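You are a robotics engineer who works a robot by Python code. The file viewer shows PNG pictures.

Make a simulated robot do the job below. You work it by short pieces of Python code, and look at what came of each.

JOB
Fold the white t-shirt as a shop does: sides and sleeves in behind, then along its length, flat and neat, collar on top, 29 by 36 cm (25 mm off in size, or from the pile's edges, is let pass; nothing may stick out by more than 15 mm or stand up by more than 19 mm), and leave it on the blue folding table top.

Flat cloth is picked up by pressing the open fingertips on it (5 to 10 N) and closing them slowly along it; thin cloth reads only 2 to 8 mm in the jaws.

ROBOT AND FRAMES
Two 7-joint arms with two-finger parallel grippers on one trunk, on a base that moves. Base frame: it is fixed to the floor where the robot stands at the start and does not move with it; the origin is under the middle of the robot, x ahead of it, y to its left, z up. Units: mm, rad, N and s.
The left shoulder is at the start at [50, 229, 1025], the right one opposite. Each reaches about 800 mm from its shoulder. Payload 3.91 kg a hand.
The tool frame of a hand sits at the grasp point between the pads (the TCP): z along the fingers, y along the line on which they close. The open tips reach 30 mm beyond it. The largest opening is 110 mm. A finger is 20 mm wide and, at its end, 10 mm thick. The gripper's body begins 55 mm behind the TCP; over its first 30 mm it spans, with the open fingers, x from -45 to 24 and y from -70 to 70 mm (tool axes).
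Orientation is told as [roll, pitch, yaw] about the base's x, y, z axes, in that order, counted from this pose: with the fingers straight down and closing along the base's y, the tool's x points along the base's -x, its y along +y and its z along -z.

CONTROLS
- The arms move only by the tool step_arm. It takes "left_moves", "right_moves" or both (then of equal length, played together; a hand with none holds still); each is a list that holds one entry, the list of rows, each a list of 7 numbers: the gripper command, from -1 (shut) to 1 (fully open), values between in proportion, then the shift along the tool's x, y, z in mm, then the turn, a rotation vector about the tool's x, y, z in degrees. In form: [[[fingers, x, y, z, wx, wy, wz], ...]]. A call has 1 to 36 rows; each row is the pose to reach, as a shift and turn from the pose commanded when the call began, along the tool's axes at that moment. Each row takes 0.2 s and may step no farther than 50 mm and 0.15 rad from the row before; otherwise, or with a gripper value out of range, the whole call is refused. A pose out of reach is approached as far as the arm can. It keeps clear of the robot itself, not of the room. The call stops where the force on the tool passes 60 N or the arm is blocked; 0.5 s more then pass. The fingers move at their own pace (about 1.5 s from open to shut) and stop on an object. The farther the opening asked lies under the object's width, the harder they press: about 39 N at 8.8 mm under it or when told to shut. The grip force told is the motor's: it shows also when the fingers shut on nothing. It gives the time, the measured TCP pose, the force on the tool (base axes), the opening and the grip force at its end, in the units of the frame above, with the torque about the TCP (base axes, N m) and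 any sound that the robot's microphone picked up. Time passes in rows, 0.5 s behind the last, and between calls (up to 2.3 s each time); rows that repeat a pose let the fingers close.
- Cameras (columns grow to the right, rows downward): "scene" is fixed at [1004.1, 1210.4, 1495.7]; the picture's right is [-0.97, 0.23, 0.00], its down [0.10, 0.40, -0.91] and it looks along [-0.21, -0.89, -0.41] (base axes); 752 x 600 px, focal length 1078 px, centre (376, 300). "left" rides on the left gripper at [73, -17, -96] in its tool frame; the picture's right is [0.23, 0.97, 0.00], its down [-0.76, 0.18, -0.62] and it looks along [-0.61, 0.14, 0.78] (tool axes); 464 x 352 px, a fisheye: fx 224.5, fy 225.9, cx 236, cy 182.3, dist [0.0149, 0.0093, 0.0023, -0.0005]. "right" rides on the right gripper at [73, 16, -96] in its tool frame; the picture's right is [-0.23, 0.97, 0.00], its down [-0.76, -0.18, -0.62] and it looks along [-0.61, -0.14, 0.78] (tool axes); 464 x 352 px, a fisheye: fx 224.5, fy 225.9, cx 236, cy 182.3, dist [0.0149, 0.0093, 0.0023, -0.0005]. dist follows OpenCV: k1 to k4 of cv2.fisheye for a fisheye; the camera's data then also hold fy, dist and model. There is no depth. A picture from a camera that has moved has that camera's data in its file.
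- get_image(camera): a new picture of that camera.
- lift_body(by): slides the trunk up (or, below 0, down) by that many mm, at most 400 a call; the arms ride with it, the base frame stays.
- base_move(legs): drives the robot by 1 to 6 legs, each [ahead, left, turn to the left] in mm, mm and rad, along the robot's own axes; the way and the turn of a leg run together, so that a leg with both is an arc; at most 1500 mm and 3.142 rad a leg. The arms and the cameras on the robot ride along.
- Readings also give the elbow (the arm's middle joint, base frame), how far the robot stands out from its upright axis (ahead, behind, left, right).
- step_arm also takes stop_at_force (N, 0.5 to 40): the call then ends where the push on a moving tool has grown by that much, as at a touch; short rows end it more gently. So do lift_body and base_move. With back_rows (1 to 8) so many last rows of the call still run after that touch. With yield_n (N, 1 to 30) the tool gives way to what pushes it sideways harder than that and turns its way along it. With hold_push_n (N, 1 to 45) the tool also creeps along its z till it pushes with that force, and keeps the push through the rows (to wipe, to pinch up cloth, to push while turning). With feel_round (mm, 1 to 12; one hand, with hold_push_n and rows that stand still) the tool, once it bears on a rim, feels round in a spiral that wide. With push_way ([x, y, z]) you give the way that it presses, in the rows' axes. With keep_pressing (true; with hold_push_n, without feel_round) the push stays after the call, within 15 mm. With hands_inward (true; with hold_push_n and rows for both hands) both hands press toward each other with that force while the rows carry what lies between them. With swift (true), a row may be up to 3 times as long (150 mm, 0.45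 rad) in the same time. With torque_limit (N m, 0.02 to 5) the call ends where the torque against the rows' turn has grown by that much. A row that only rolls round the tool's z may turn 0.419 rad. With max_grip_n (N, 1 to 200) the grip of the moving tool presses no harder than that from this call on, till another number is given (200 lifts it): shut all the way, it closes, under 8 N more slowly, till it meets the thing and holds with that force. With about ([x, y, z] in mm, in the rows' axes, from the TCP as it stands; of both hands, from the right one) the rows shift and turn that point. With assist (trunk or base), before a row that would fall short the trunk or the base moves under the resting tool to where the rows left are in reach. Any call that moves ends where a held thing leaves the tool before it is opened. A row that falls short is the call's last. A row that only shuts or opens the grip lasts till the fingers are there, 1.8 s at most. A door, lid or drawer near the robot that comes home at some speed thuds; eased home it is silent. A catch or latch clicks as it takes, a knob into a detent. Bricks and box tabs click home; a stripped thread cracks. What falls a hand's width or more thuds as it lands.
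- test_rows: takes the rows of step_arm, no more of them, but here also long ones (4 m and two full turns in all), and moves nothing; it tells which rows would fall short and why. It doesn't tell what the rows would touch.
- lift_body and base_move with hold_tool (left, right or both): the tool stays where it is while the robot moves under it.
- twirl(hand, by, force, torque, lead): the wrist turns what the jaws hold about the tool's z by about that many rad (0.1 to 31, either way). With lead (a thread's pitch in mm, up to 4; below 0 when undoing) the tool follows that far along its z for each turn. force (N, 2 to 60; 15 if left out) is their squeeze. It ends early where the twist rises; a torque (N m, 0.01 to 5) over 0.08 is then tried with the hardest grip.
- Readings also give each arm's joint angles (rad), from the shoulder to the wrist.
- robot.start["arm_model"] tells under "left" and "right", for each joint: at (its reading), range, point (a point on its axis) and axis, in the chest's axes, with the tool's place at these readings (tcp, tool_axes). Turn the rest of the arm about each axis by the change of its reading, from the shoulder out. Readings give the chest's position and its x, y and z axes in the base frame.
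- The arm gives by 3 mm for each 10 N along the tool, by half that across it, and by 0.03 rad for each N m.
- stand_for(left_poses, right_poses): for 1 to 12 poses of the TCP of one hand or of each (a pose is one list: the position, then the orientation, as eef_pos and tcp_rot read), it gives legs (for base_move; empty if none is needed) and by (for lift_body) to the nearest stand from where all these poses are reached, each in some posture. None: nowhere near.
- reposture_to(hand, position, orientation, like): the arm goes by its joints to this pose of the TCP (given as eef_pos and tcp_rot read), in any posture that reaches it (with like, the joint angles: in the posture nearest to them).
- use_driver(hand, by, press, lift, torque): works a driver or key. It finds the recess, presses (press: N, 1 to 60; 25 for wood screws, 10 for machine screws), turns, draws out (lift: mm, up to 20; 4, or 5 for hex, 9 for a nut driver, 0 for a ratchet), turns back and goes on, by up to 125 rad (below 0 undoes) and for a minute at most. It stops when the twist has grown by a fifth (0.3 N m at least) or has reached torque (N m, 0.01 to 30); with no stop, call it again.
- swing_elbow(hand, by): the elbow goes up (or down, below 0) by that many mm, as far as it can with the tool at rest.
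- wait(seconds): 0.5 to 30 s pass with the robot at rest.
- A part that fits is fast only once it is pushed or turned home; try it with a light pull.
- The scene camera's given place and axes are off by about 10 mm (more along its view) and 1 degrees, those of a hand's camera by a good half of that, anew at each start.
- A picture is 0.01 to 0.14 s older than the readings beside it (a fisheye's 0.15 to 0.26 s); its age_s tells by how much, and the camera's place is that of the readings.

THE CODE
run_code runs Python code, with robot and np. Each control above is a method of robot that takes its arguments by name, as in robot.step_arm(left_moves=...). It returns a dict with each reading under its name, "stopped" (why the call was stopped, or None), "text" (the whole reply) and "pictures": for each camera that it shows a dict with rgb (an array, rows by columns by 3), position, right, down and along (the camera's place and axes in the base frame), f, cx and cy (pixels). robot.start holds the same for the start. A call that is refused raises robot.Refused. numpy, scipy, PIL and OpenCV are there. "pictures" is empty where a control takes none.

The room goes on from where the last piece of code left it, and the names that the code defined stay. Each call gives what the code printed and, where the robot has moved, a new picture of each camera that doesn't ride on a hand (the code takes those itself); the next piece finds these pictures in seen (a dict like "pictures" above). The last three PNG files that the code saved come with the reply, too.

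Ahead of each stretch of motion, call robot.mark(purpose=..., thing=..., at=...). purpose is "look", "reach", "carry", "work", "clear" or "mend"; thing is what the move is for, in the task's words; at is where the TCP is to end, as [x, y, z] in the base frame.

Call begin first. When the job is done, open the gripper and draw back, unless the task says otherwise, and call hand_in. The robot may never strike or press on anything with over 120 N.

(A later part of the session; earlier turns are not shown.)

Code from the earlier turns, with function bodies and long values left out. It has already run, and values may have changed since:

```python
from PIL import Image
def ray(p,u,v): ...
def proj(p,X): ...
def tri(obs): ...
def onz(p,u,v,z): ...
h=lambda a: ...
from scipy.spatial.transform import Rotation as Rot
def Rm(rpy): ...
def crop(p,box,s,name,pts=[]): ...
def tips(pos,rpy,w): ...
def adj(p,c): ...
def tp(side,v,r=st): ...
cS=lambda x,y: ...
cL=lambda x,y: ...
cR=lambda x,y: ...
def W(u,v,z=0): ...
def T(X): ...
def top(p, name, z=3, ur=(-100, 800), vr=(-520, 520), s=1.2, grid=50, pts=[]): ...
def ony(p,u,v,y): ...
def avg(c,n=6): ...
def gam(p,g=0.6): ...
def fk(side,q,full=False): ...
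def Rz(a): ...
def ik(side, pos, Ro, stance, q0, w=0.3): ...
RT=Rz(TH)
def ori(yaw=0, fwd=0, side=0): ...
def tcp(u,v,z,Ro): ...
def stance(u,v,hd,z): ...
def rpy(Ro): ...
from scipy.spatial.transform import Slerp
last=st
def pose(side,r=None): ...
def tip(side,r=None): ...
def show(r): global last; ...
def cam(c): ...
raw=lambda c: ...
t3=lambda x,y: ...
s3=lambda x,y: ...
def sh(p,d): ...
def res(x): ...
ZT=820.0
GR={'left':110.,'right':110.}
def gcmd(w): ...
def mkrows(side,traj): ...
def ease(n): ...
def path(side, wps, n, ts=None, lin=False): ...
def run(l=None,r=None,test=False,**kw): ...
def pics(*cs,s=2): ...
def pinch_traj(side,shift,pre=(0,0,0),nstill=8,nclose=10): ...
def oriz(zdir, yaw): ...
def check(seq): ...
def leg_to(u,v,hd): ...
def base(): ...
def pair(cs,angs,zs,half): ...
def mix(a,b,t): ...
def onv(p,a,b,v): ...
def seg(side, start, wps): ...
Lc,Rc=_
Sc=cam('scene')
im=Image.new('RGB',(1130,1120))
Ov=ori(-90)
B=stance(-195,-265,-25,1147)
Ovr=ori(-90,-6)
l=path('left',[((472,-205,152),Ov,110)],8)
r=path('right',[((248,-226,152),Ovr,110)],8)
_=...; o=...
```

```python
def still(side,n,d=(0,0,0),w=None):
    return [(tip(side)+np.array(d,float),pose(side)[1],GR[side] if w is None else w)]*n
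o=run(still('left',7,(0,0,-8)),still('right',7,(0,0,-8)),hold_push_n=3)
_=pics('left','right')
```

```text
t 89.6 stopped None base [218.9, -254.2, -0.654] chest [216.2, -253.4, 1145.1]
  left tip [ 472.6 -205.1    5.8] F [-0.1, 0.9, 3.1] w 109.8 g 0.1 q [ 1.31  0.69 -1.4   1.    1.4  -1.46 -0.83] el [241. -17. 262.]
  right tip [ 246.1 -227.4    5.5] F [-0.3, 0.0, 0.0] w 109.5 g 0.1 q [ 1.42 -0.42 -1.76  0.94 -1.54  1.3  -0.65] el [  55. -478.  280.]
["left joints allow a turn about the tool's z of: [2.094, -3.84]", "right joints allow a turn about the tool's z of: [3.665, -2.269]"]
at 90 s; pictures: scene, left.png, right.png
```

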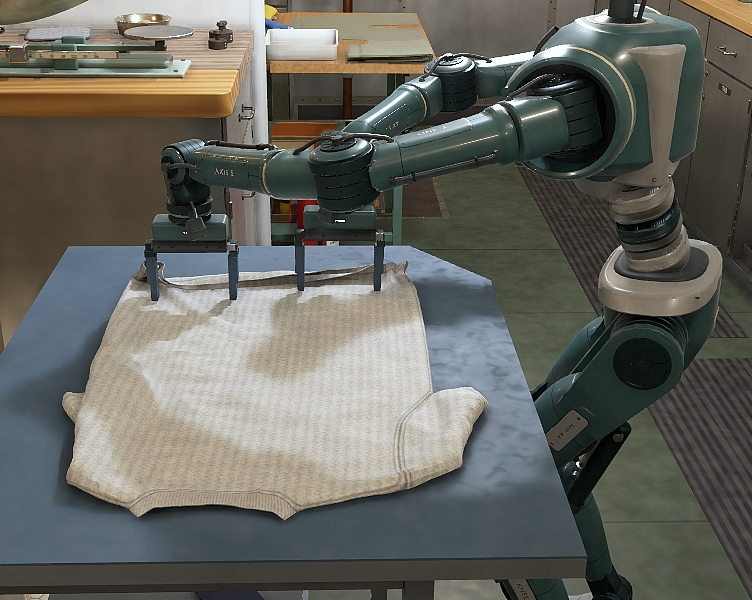

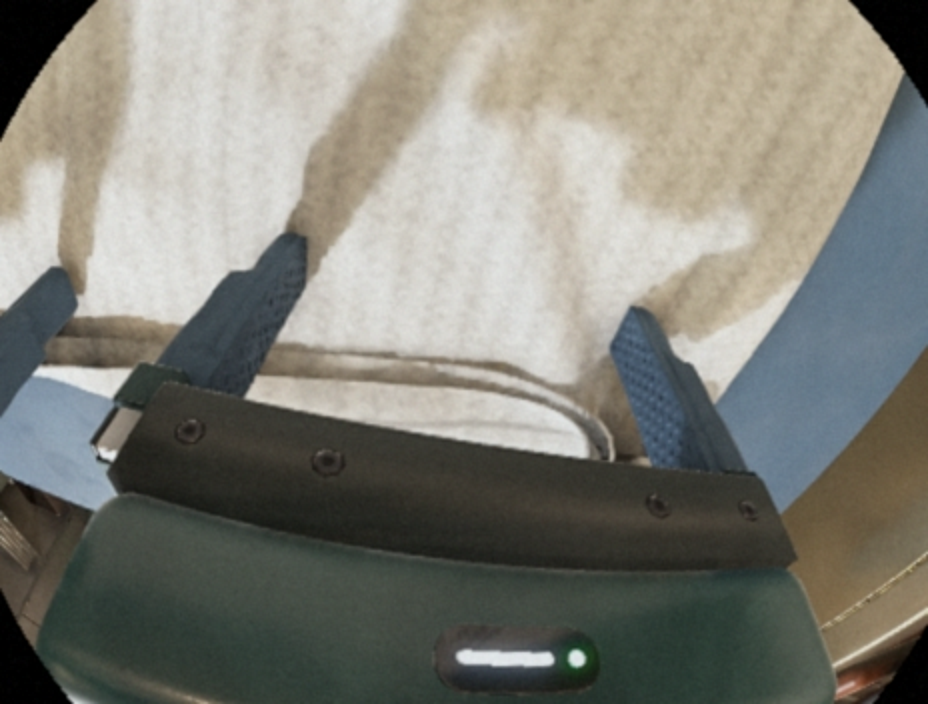

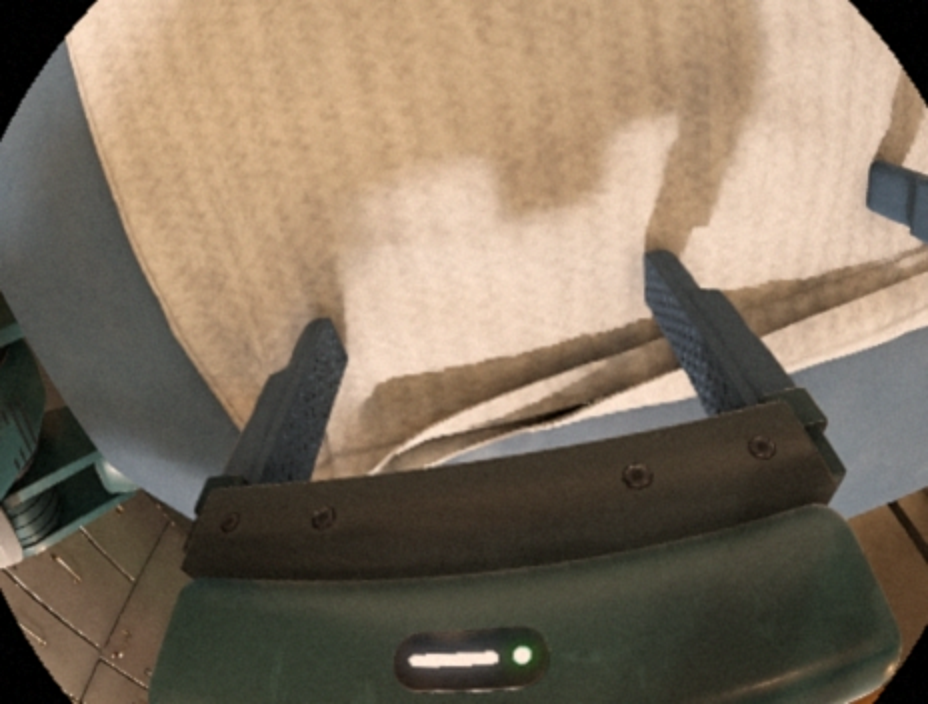

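```python
l=path('left',[((472,-213,10),Ov,110),((472,-335,10),Ov,110),((462,-346,30),Ov,110)],16,[.1,.85,1])
r=path('right',[((247,-236,5.5),Ovr,110),((247,-340,5),Ovr,110),((247,-350,28),Ovr,110)],16,[.1,.85,1])
o=run(l,r,test=True)
if 'every row' in o['text']:
    robot.mark(purpose='mend',thing='white t-shirt, sweep the hem flat',at=tcp(462,-346,30,Ov).tolist())
    o=run(l,r)
    _=pics('left','right');top(cam('scene'),'a.png')
```

```text
every row is in reach
t 93.3 stopped None base [218.9, -254.2, -0.654] chest [216.4, -253.5, 1145.5]
  left tip [ 462.5 -346.    29.1] F [-0.1, 0.1, -0.2] w 109.8 g 0.0 q [ 1.38  0.28 -1.38  0.66  1.35 -1.51 -0.76] el [ 241. -144.  271.]
  right tip [ 247.4 -349.3   28.5] F [-0.2, 0.3, 0.1] w 109.5 g 0.1 q [ 1.4  -0.05 -1.61  1.24 -1.65  1.41 -0.71] el [  40. -588.  274.]
["left joints allow a turn about the tool's z of: [2.094, -3.84]", "right joints allow a turn about the tool's z of: [3.665, -2.269]"]
at 93 s; pictures: scene, left.png, right.png, a.png
```

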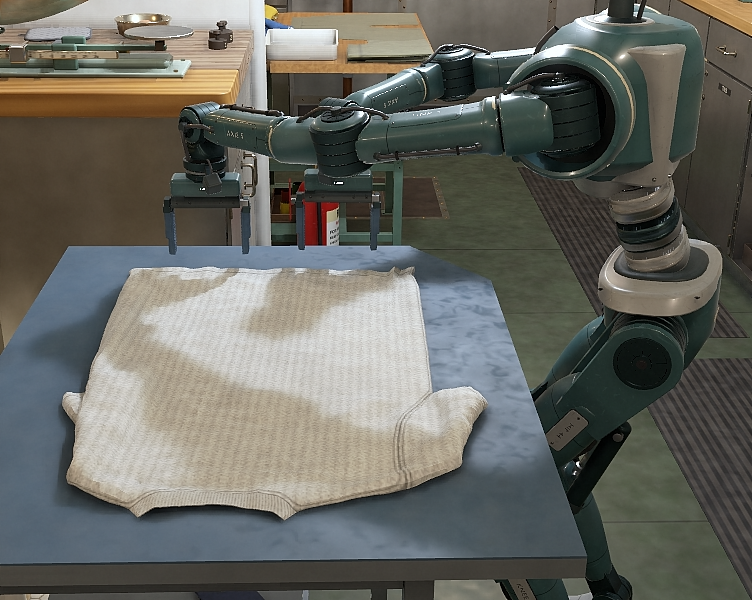

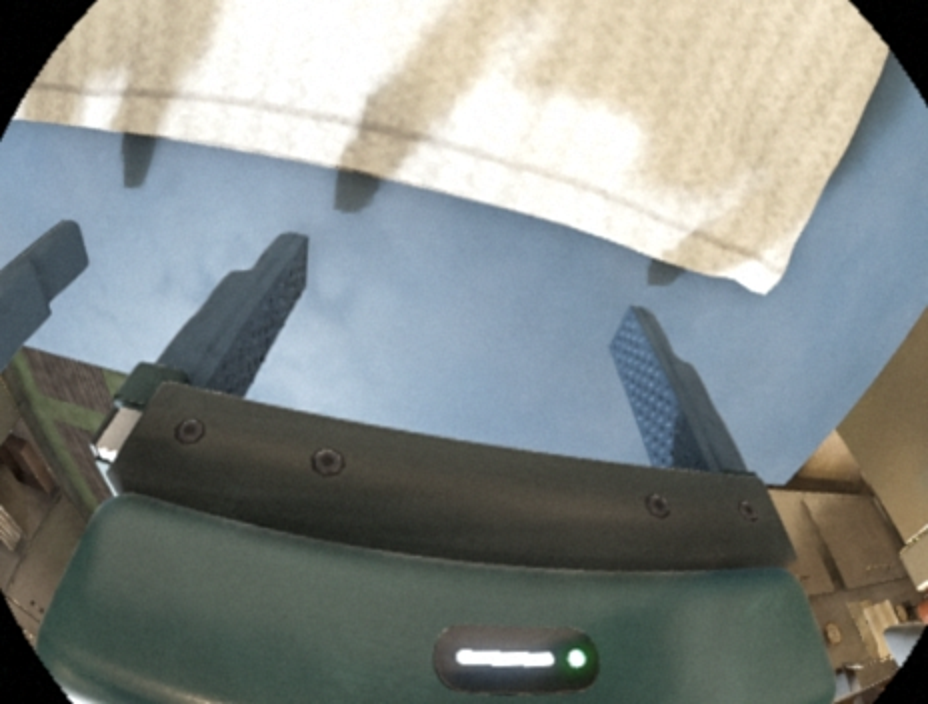

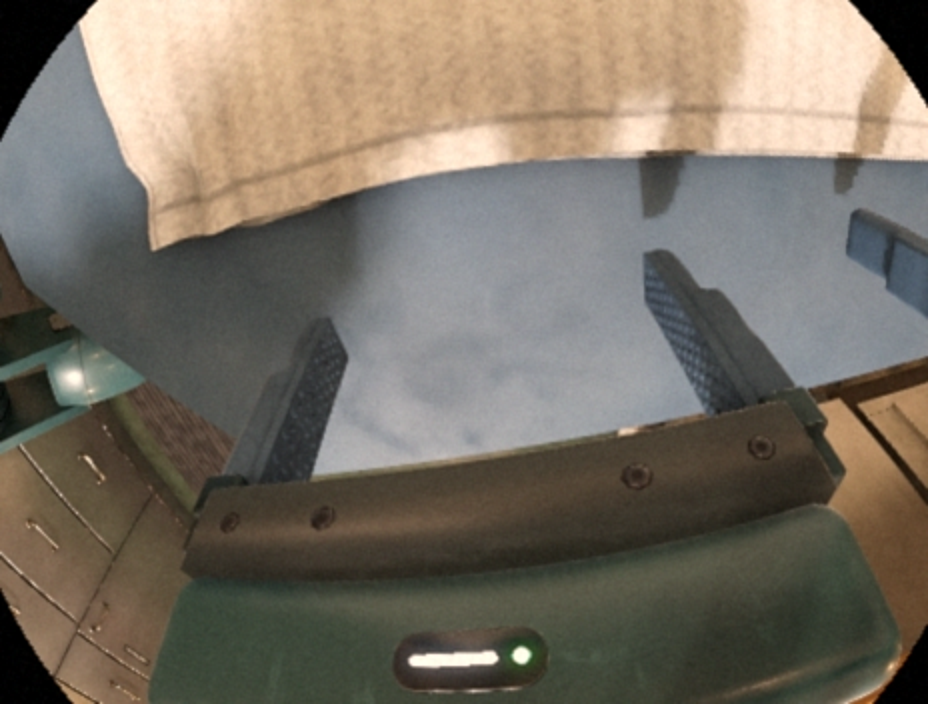

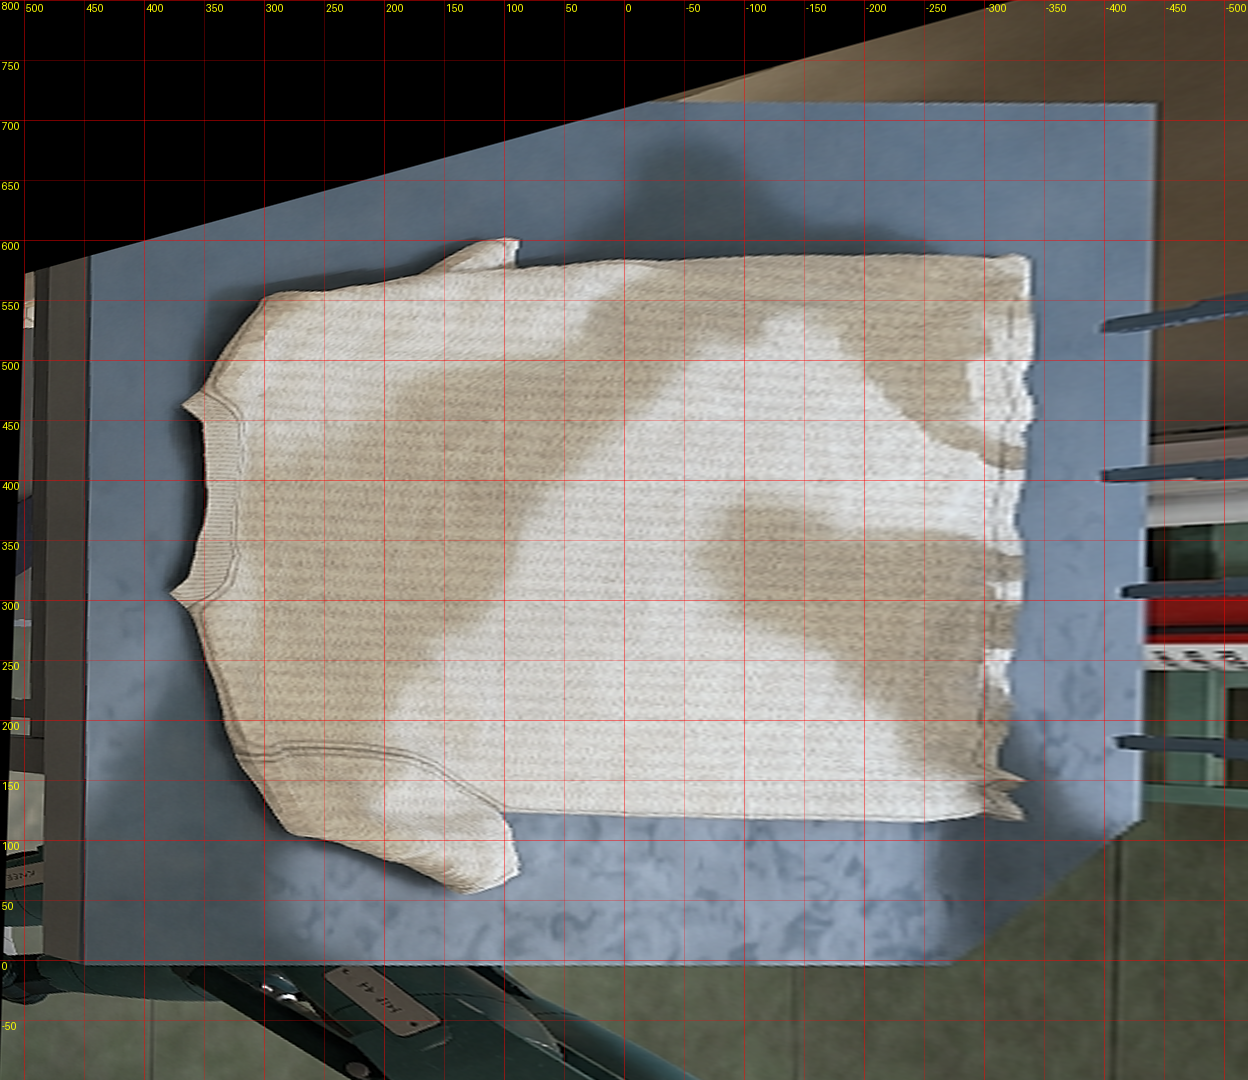

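```python
def carry_pose(p,Ro,B):
    # where a pose must be now, so that it rides to (p,Ro) when the base goes to stance B
    x,y,a=last['robot x, y, heading'];X=W(*p);M=Rz(a-B[2])
    return T(M@(X-[B[0],B[1],0])+[x,y,0]),M@Ro
B=stance(-310,-15,0,1145)
Ols=ori(-90-15)
check([(B,(120,250,5,Ols),(140,-283,5,Ov)),(B,(-30,270,35,ori(-90,0,-20)),(-10,-263,35,ori(-90,0,-20))),(B,(80,270,140,ori(-90,0,-25)),(75,-263,90,ori(-90,0,-25))),(B,(190,270,15,ori(-90,0,-30)),(150,-263,15,ori(-90,0,-35)))])
pl_,Rl_=carry_pose((120,250,85),Ols,B);pr_,Rr_=carry_pose((140,-283,85),Ov,B);print(pl_,pr_)
l=path('left',[(tip('left')+[-15,10,40],pose('left')[1],90),(pl_,Rl_,42)],12);r=path('right',[(tip('right')+[-10,-25,35],pose('right')[1],90),(pr_,Rr_,42)],12)
o=run(l,r,test=True)
if 'every row' in o['text']:
    robot.mark(purpose='reach',thing='white t-shirt, near sleeve and near hem corner',at=tcp(120,250,5,Ols).tolist())
    o=run(l,r)
    o=robot.base_move(legs=[leg_to(-310,-15,0)]);show(o);print(base())
    _=pics('left','right')
```

```text
[ 1.23  1.   -1.46  1.87  1.34 -1.45 -0.96] 0.0 [-87. 465. 265.] | [ 1.4   0.97 -1.66  1.78 -1.72  1.36 -0.73] 0.0 [ -71. -488.  290.]
[ 1.22  1.23 -1.48  2.17  1.62 -1.65 -0.63] 0.0 [-144.  499.  285.] | [ 1.42  1.08 -1.68  2.11 -1.46  1.58 -0.55] 0.0 [ -99. -508.  298.]
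[ 1.53  0.95 -1.47  1.68  1.86 -1.96 -0.77] 0.0 [-63. 455. 319.] | [ 1.52  0.88 -1.61  1.71 -1.29  1.79 -0.72] 0.0 [ -48. -471.  313.]
[ 1.37  0.5  -1.6   0.82  1.7  -1.86 -1.24] 0.0 [ 16. 345. 269.] | [ 1.38  0.53 -1.67  1.02 -1.32  1.86 -1.07] 0.0 [  12. -384.  271.]
[ 304.32  -206.446   85.   ] [  96.578 -697.702   85.   ]
every row is in reach
t 96.6 stopped None base [218.9, -254.2, -0.654] chest [216.4, -253.5, 1146.6]
  left tip [ 304.1 -206.1   84.8] F [0.1, 0.2, -0.3] w 41.2 g 0.0 q [ 1.35  1.02 -1.36  1.91  1.48 -1.62 -0.96] el [208.  79. 291.]
  right tip [  96.4 -698.5   85.2] F [0.0, 0.3, 0.3] w 41.4 g 0.0 q [ 1.5   0.99 -1.55  1.82 -1.62  1.54 -0.73] el [-188. -797.  314.]
["left joints allow a turn about the tool's z of: [1.92, -4.014]", "right joints allow a turn about the tool's z of: [3.665, -2.269]"]
t 99.3 stopped None base [162.3, 16.4, -0.22] chest [162.9, 15.5, 1146.5]
  left tip [122.9 251.8  84.9] F [-0.2, 0.4, 0.0] w 41.2 g 0.0 q [ 1.35  1.02 -1.36  1.91  1.48 -1.62 -0.96] el [-85. 471. 291.]
  right tip [ 141.3 -281.8   85.2] F [-0.2, 0.1, 0.2] w 41.4 g 0.0 q [ 1.5   0.99 -1.55  1.82 -1.62  1.54 -0.73] el [ -76. -491.  314.]
[-310.8  -12.1   -0.2]
at 99 s; pictures: scene, left.png, right.png
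```

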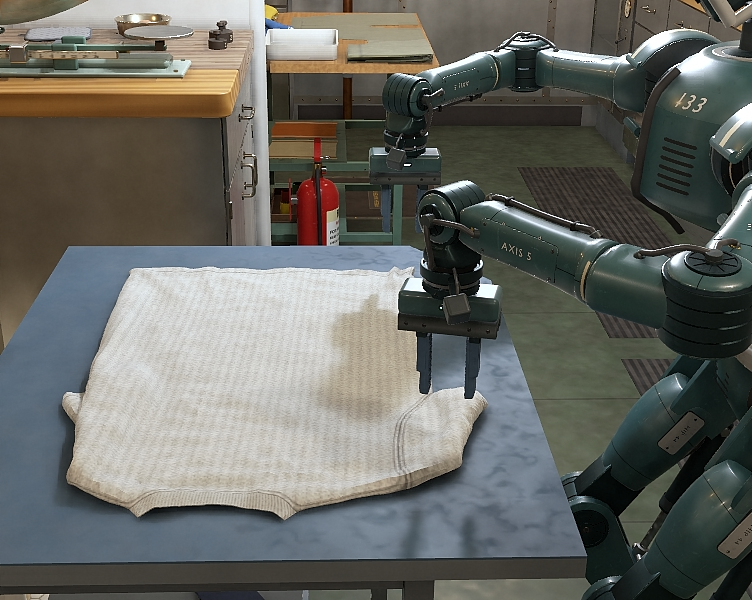

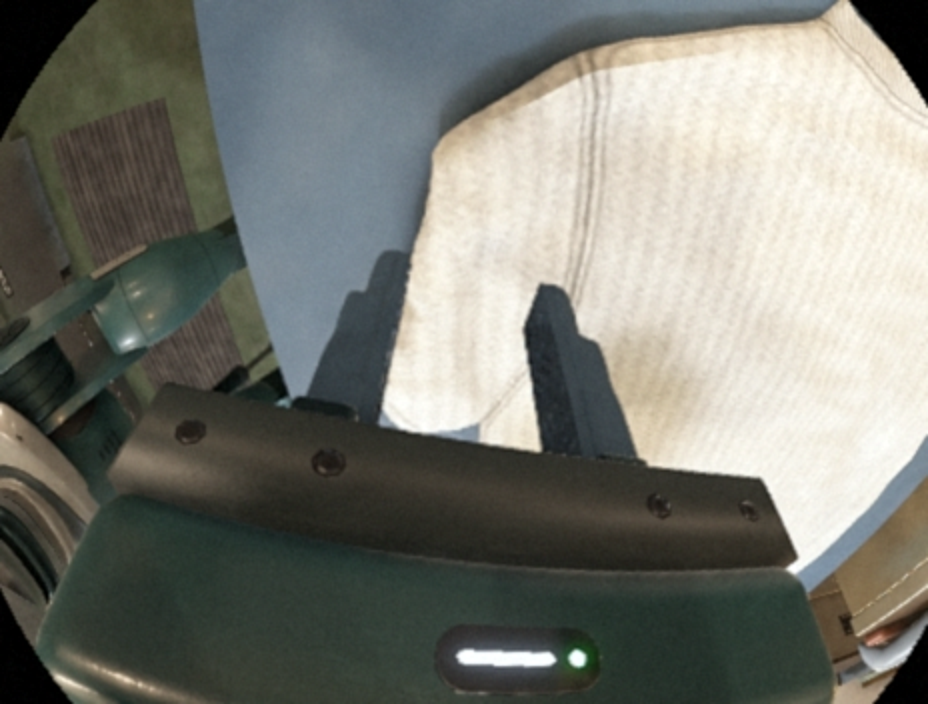

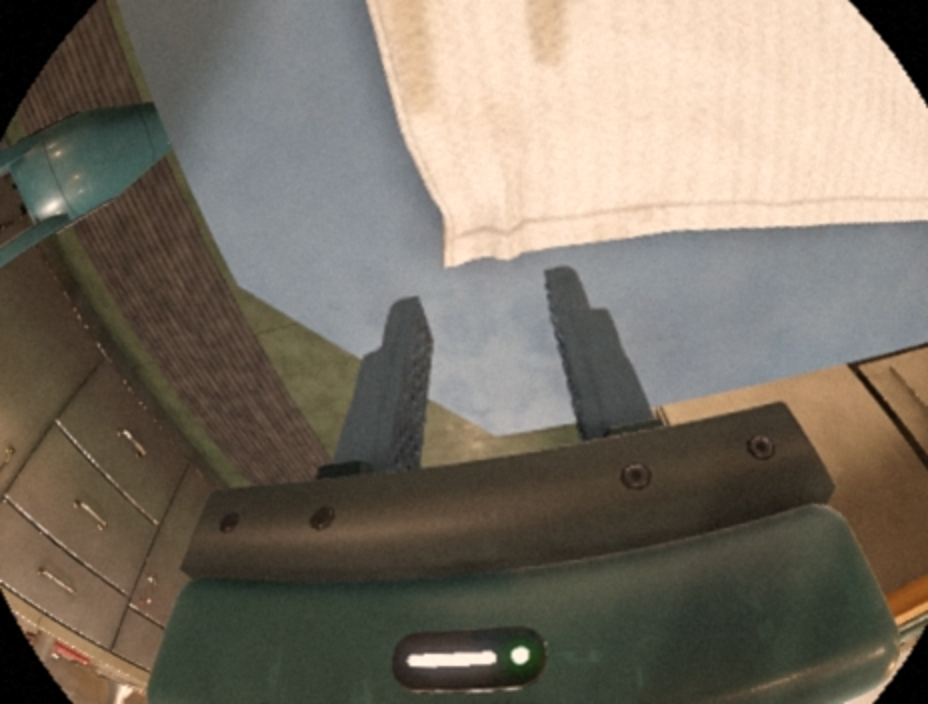

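```python
Lc,Rc=_;Sc=cam('scene')
print('c1',T(onz(Rc,h(237),h(286),ZT)),'c2',T(onz(Rc,h(497),h(436),ZT)))
print('edge',[T(onz(Lc,h(a),h(b),ZT)).round() for a,b in[(195,0),(230,195),(288,395)]])
X,e=tri([(Lc,h(434),h(152)),(Sc,461,466)]);print('hinge top',T(X),e)
X,e=tri([(Lc,h(595),h(48)),(Sc,408,486)]);print('shoulder seam',T(X),e)
X,e=tri([(Rc,h(445),h(267)),(Sc,414,268)]);print('hem corner',T(X),e)
top(Lc,'b.png',z=12,ur=(0,330),vr=(50,400),s=2,grid=25);top(Rc,'c.png',z=5,ur=(0,330),vr=(-400,-100),s=2,grid=25)
im=Image.new('RGB',(1310,660));im.paste(Image.open('b.png'),(0,0));im.paste(Image.open('c.png'),(710,0));im.save('b.png')
crop(Sc,(340,360,520,530),5,'a.png');crop(Sc,(40,360,200,530),5,'c.png')
```

```text
c1 [  -3.969 -281.956    0.   ] c2 [ 117.649 -439.516    0.   ]
edge [array([ -3., 372.,   0.]), array([ -5., 269.,   0.]), array([ -9., 127.,   0.])]
hinge top [105.744 280.449   3.1  ] [(np.float64(-0.1), np.float64(-0.0)), (np.float64(-0.1), np.float64(0.0))]
shoulder seam [173.256 330.105  11.3  ] [(np.float64(-3.4), np.float64(-1.0)), (np.float64(-2.5), np.float64(-0.8))]
hem corner [ 119.563 -298.386   13.7  ] [(np.float64(-0.6), np.float64(0.2)), (np.float64(-0.4), np.float64(0.1))]
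at 99 s; pictures: b.png, a.png, c.png
```

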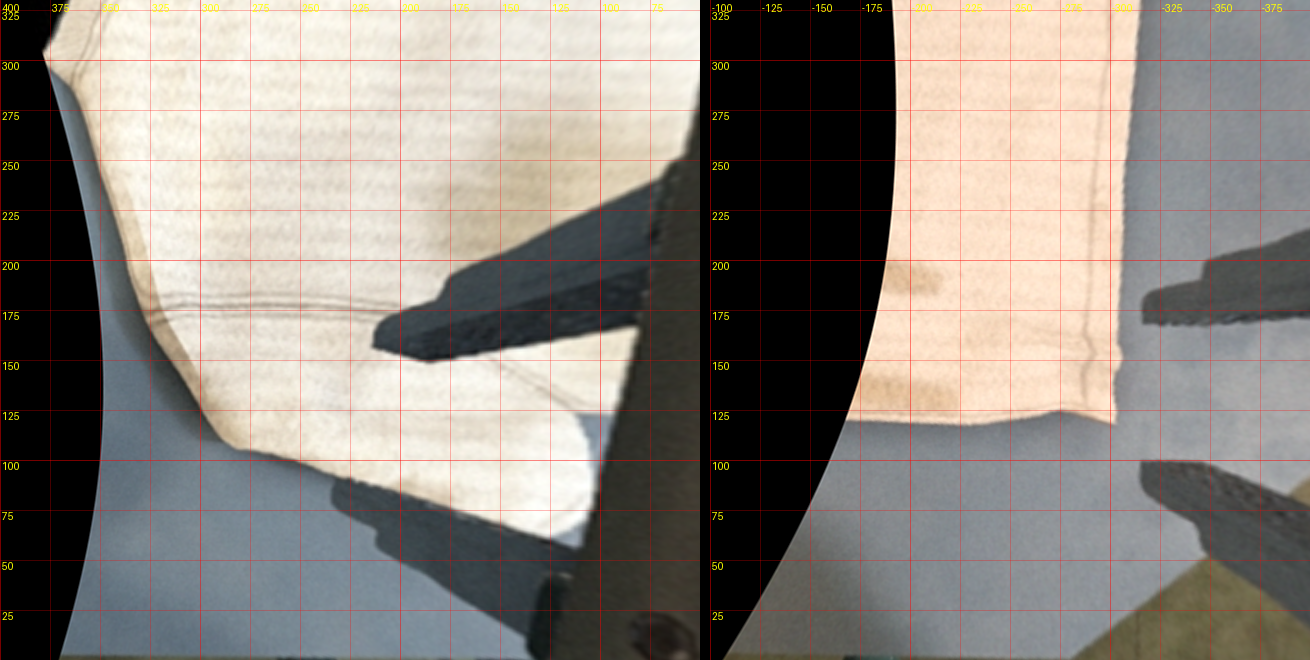

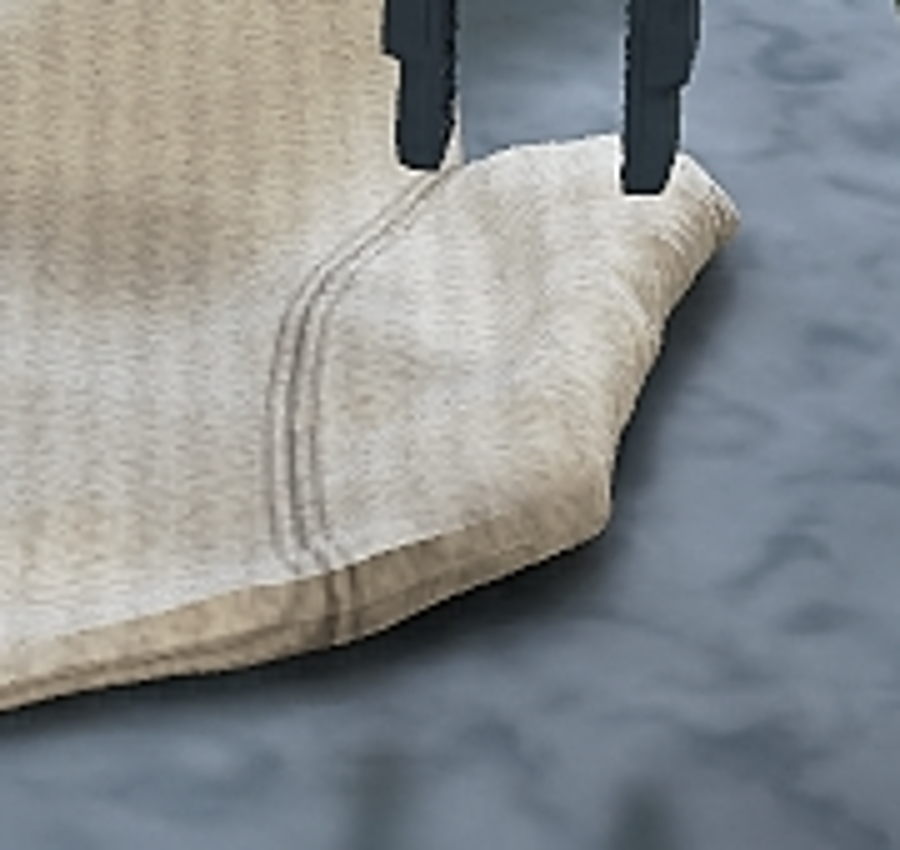

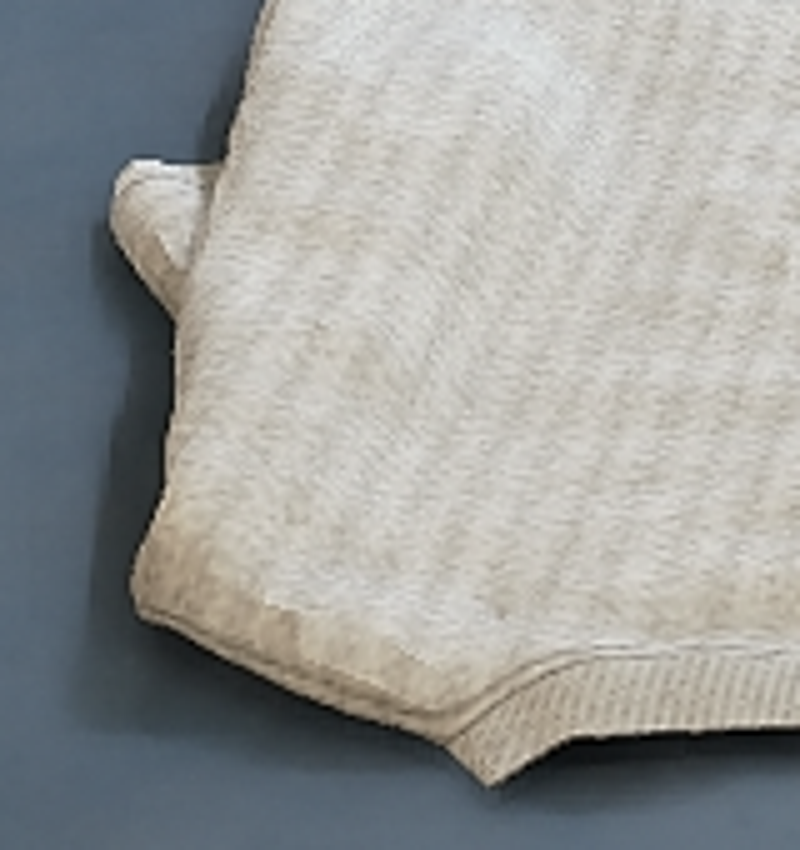

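```python
robot.mark(purpose='reach',thing='white t-shirt, near sleeve and near hem corner',at=tcp(117,250,5,Ols).tolist())
o=run(path('left',[((116,250,16),Ols,42)],5),path('right',[((146,-274,10),Ov,42)],5))
dl_=(RT.T@Ols[:,1]);print(dl_)
robot.mark(purpose='work',thing='white t-shirt, pinch the near side',at=tcp(134,246,5,Ols).tolist())
o=run(pinch_traj('left',dl_*19,(0,0,-3),nstill=8,nclose=7),pinch_traj('right',(19,0,0),(0,0,-3),nstill=8,nclose=7),hold_push_n=7)
_=pics('left','right')
```

```text
t 100.6 stopped None base [162.2, 16.8, -0.22] chest [162.7, 16.2, 1146.6]
  left tip [116.  250.4  15.8] F [-0.2, 0.4, 0.1] w 41.2 g 0.0 q [ 1.21  1.01 -1.42  1.9   1.34 -1.48 -0.95] el [-89. 469. 266.]
  right tip [ 145.6 -273.6   10.4] F [-0.5, 0.2, 0.6] w 41.4 g 0.1 q [ 1.36  0.94 -1.6   1.76 -1.73  1.4  -0.74] el [ -66. -480.  284.]
["left joints allow a turn about the tool's z of: [2.094, -4.014]", "right joints allow a turn about the tool's z of: [3.665, -2.269]"]
[ 0.966 -0.259  0.   ]
t 105.0 stopped None base [162.2, 16.8, -0.22] chest [161.5, 16.5, 1146.8]
  left tip [132.6 245.5   6.2] F [-1.6, 1.3, 7.2] w 5.0 g 6.4 q [ 1.2   0.96 -1.42  1.82  1.33 -1.47 -0.98] el [-77. 459. 260.]
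  right tip [ 162.7 -273.8    1.1] F [-1.7, 0.4, 7.3] w 4.5 g 7.1 q [ 1.35  0.89 -1.6   1.67 -1.73  1.38 -0.78] el [ -57. -471.  279.]
["left joints allow a turn about the tool's z of: [1.92, -4.014]", "right joints allow a turn about the tool's z of: [3.84, -2.094]"]
at 105 s; pictures: scene, left.png, right.png
```

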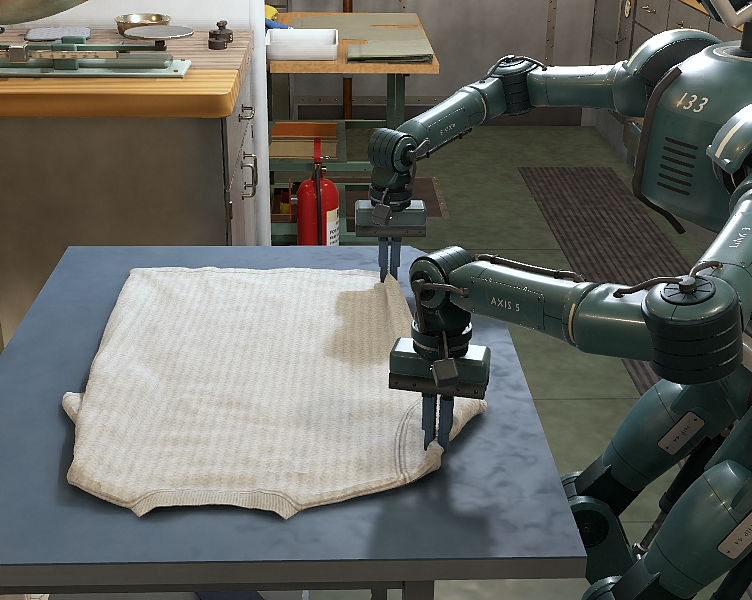

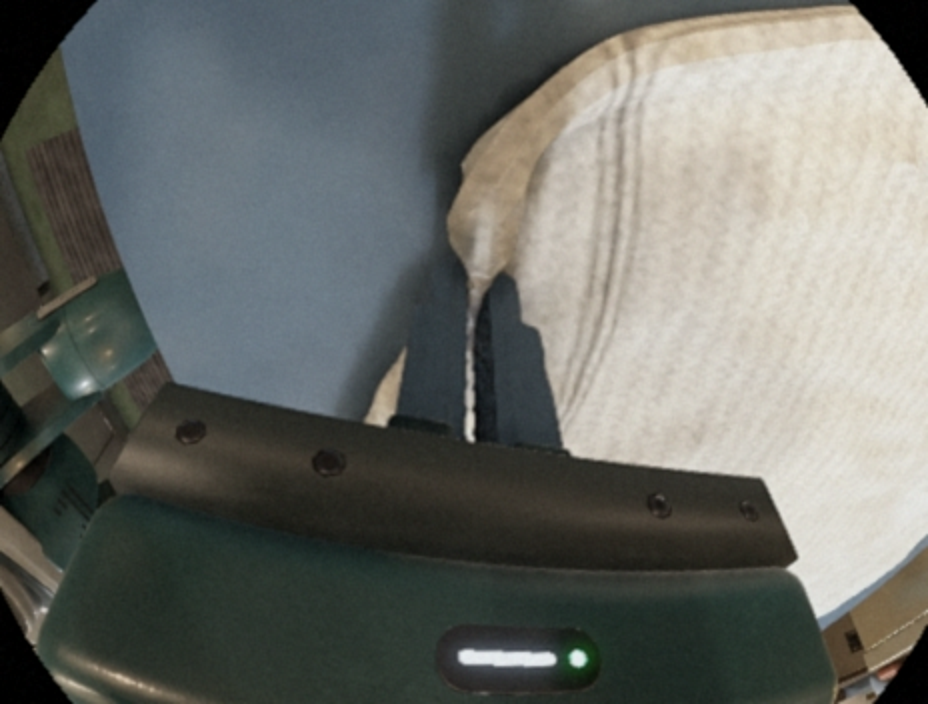

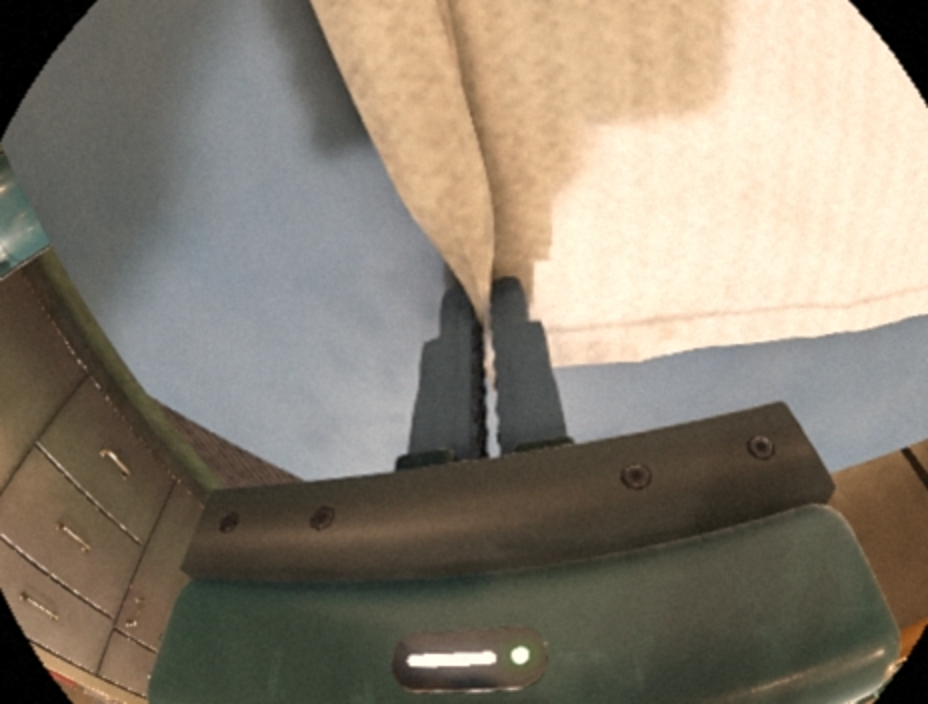

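```python
Ol=ori(-103,0,-12);Or=ori(-88,0,-12)
wl=[((118,247,20),Ols,0),((-31,260,28),Ol,0)];wr=[((149,-272,12),Ov,0),((16,-258,18),Or,0)]
l=path('left',wl,12,[.13,1]);r=path('right',wr,12,[.13,1])
o=run(l,r,test=True)
if 'every row' in o['text']:
    robot.mark(purpose='work',thing='white t-shirt, draw it nearer',at=tcp(-31,260,28,Ol).tolist())
    o=run(l,r)
    _=pics('left','right');top(cam('scene'),'a.png',z=5)
```

```text
every row is in reach
t 108.0 stopped None base [162.2, 16.8, -0.22] chest [162.8, 16.0, 1146.6]
  left tip [-30.9 260.2  25.1] F [0.7, -0.2, -0.4] w 4.5 g 6.4 q [ 1.13  1.22 -1.42  2.28  1.45 -1.61 -0.74] el [-145.  501.  276.]
  right tip [  16.8 -258.1   14.6] F [-0.1, 0.3, -0.1] w 4.5 g 6.9 q [ 1.31  1.06 -1.6   2.1  -1.64  1.52 -0.57] el [-100. -504.  282.]
["left joints allow a turn about the tool's z of: [2.269, -3.665]", "right joints allow a turn about the tool's z of: [3.491, -2.443]"]
at 109 s; pictures: scene, left.png, right.png, a.png
```

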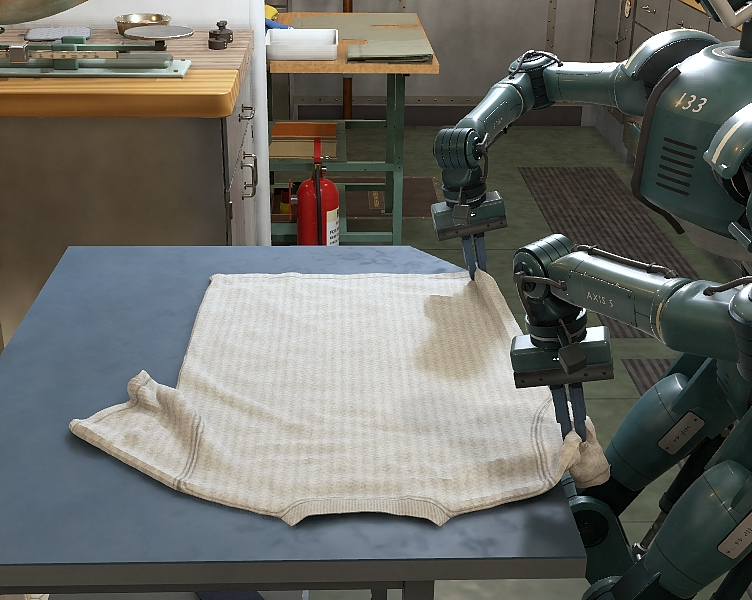

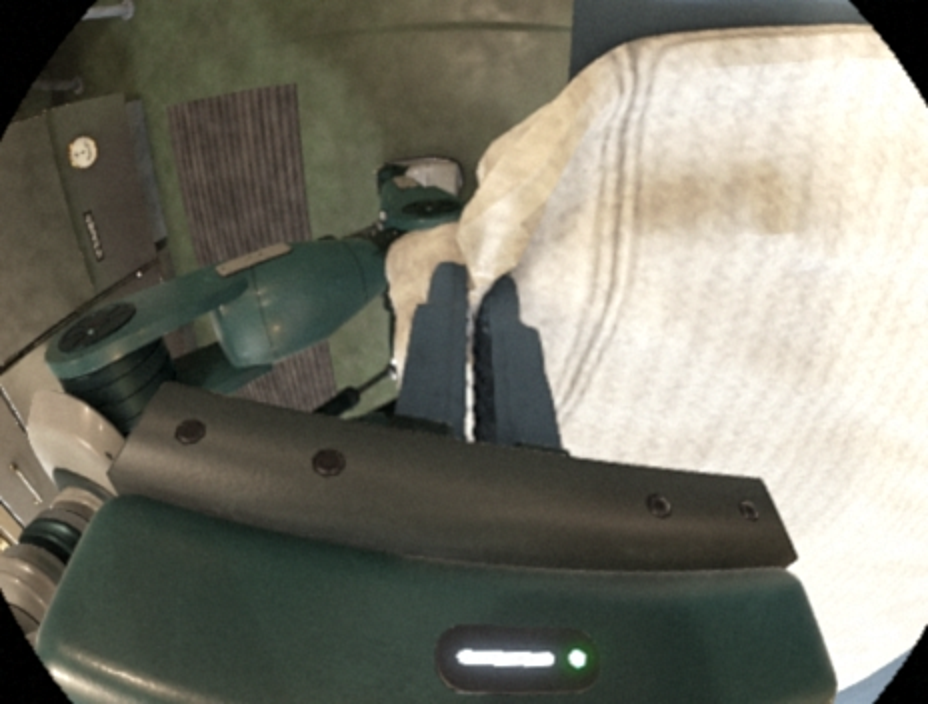

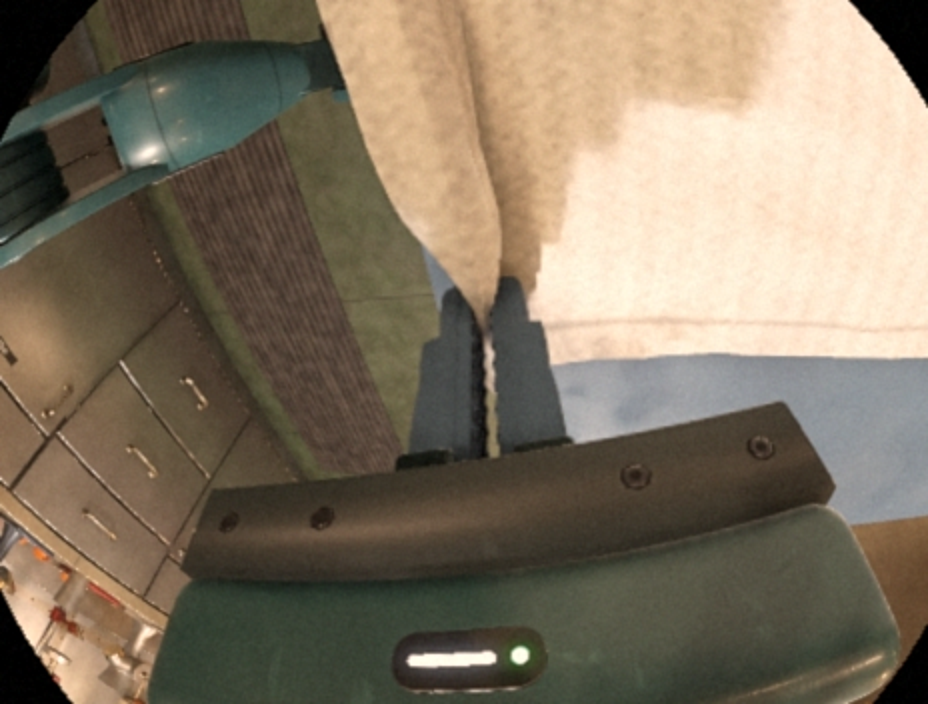

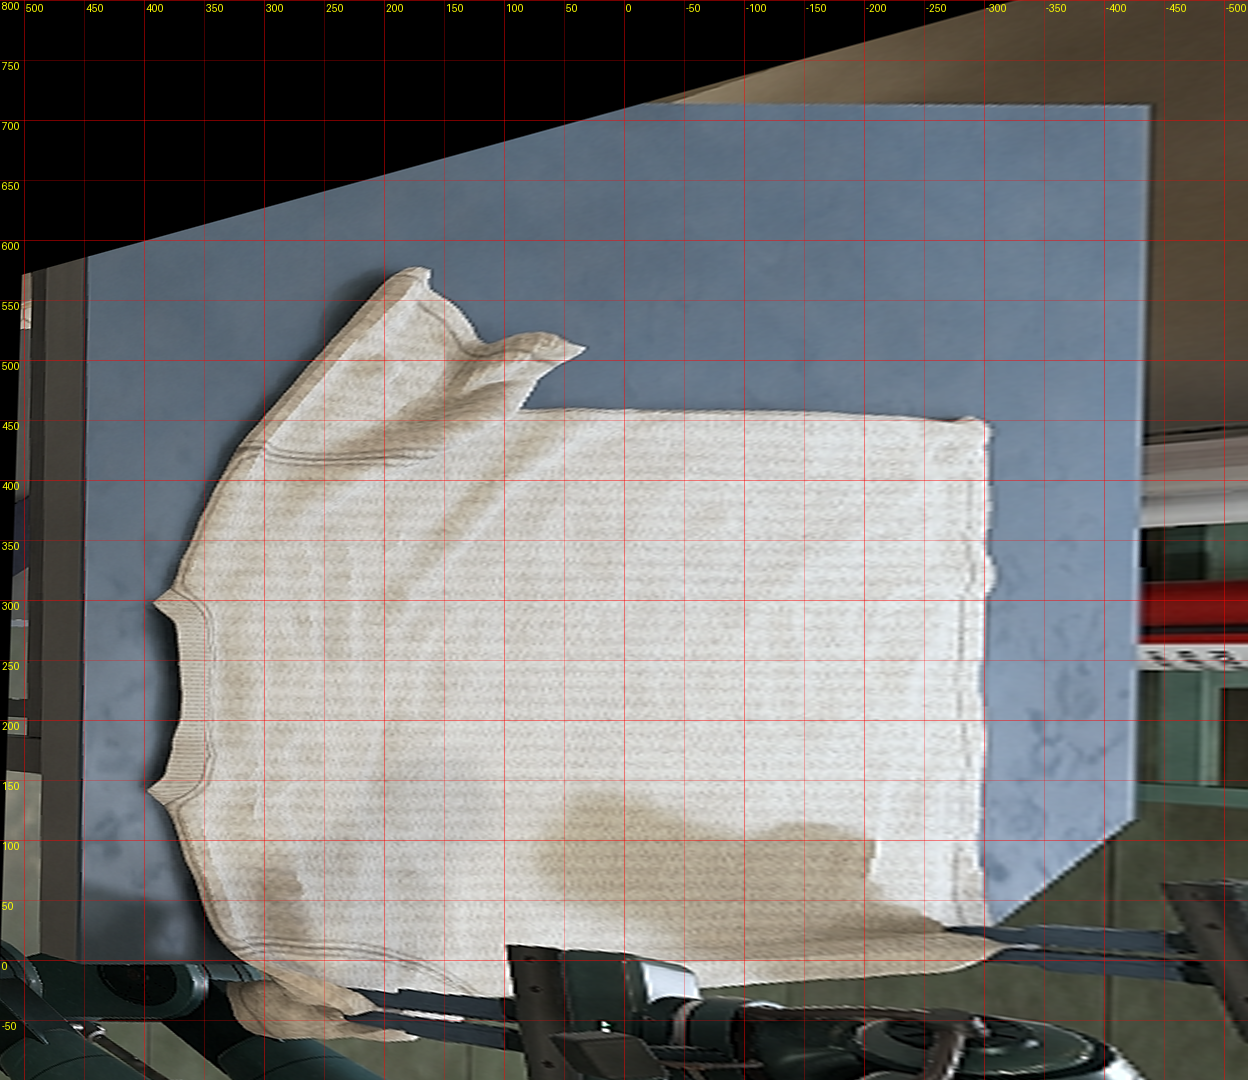

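```python
def arc(side,u1,v1,hgt,z1,R1,n,w=0,bulge=1.0):
    p=tip(side);_,Ra=pose(side);sl=Slerp([0,1],Rot.from_matrix(np.array([Ra,R1])));out=[]
    for t in ease(n):
        a=np.pi*t;s=(1-np.cos(a))/2
        zb=p[2]+(z1-p[2])*s
        out.append((np.array([p[0]+(u1-p[0])*s,p[1]+(v1-p[1])*s,zb+(hgt-(p[2]+z1)/2)*np.sin(a)**bulge]),sl(t).as_matrix(),w))
    return out
Ol=ori(-85,0,-33);Or=ori(-90,0,-35)
l=arc('left',166,260,100,22,Ol,18);r=arc('right',118,-258,56,17,Or,18)
o=run(l,r,test=True)
if 'every row' in o['text']:
    robot.mark(purpose='work',thing='white t-shirt, fold the near side in',at=tcp(166,260,22,Ol).tolist())
    o=run(l,r)
    _=pics('left','right');top(cam('scene'),'a.png',z=8)
```

```text
every row is in reach
t 113.5 stopped None base [162.2, 16.8, -0.22] chest [162.7, 16.1, 1146.1]
  left tip [165.8 259.9  23.2] F [0.3, 0.2, 0.0] w 4.5 g 5.1 q [ 1.38  0.57 -1.62  0.96  1.8  -1.86 -1.07] el [  7. 366. 274.]
  right tip [ 117.9 -258.3   16.7] F [-0.3, 0.2, 0.2] w 4.5 g 7.0 q [ 1.35  0.63 -1.62  1.23 -1.33  1.85 -0.95] el [  -7. -409.  267.]
["left joints allow a turn about the tool's z of: [1.92, -4.189]", "right joints allow a turn about the tool's z of: [4.014, -2.094]"]
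at 114 s; pictures: scene, left.png, right.png, a.png
```

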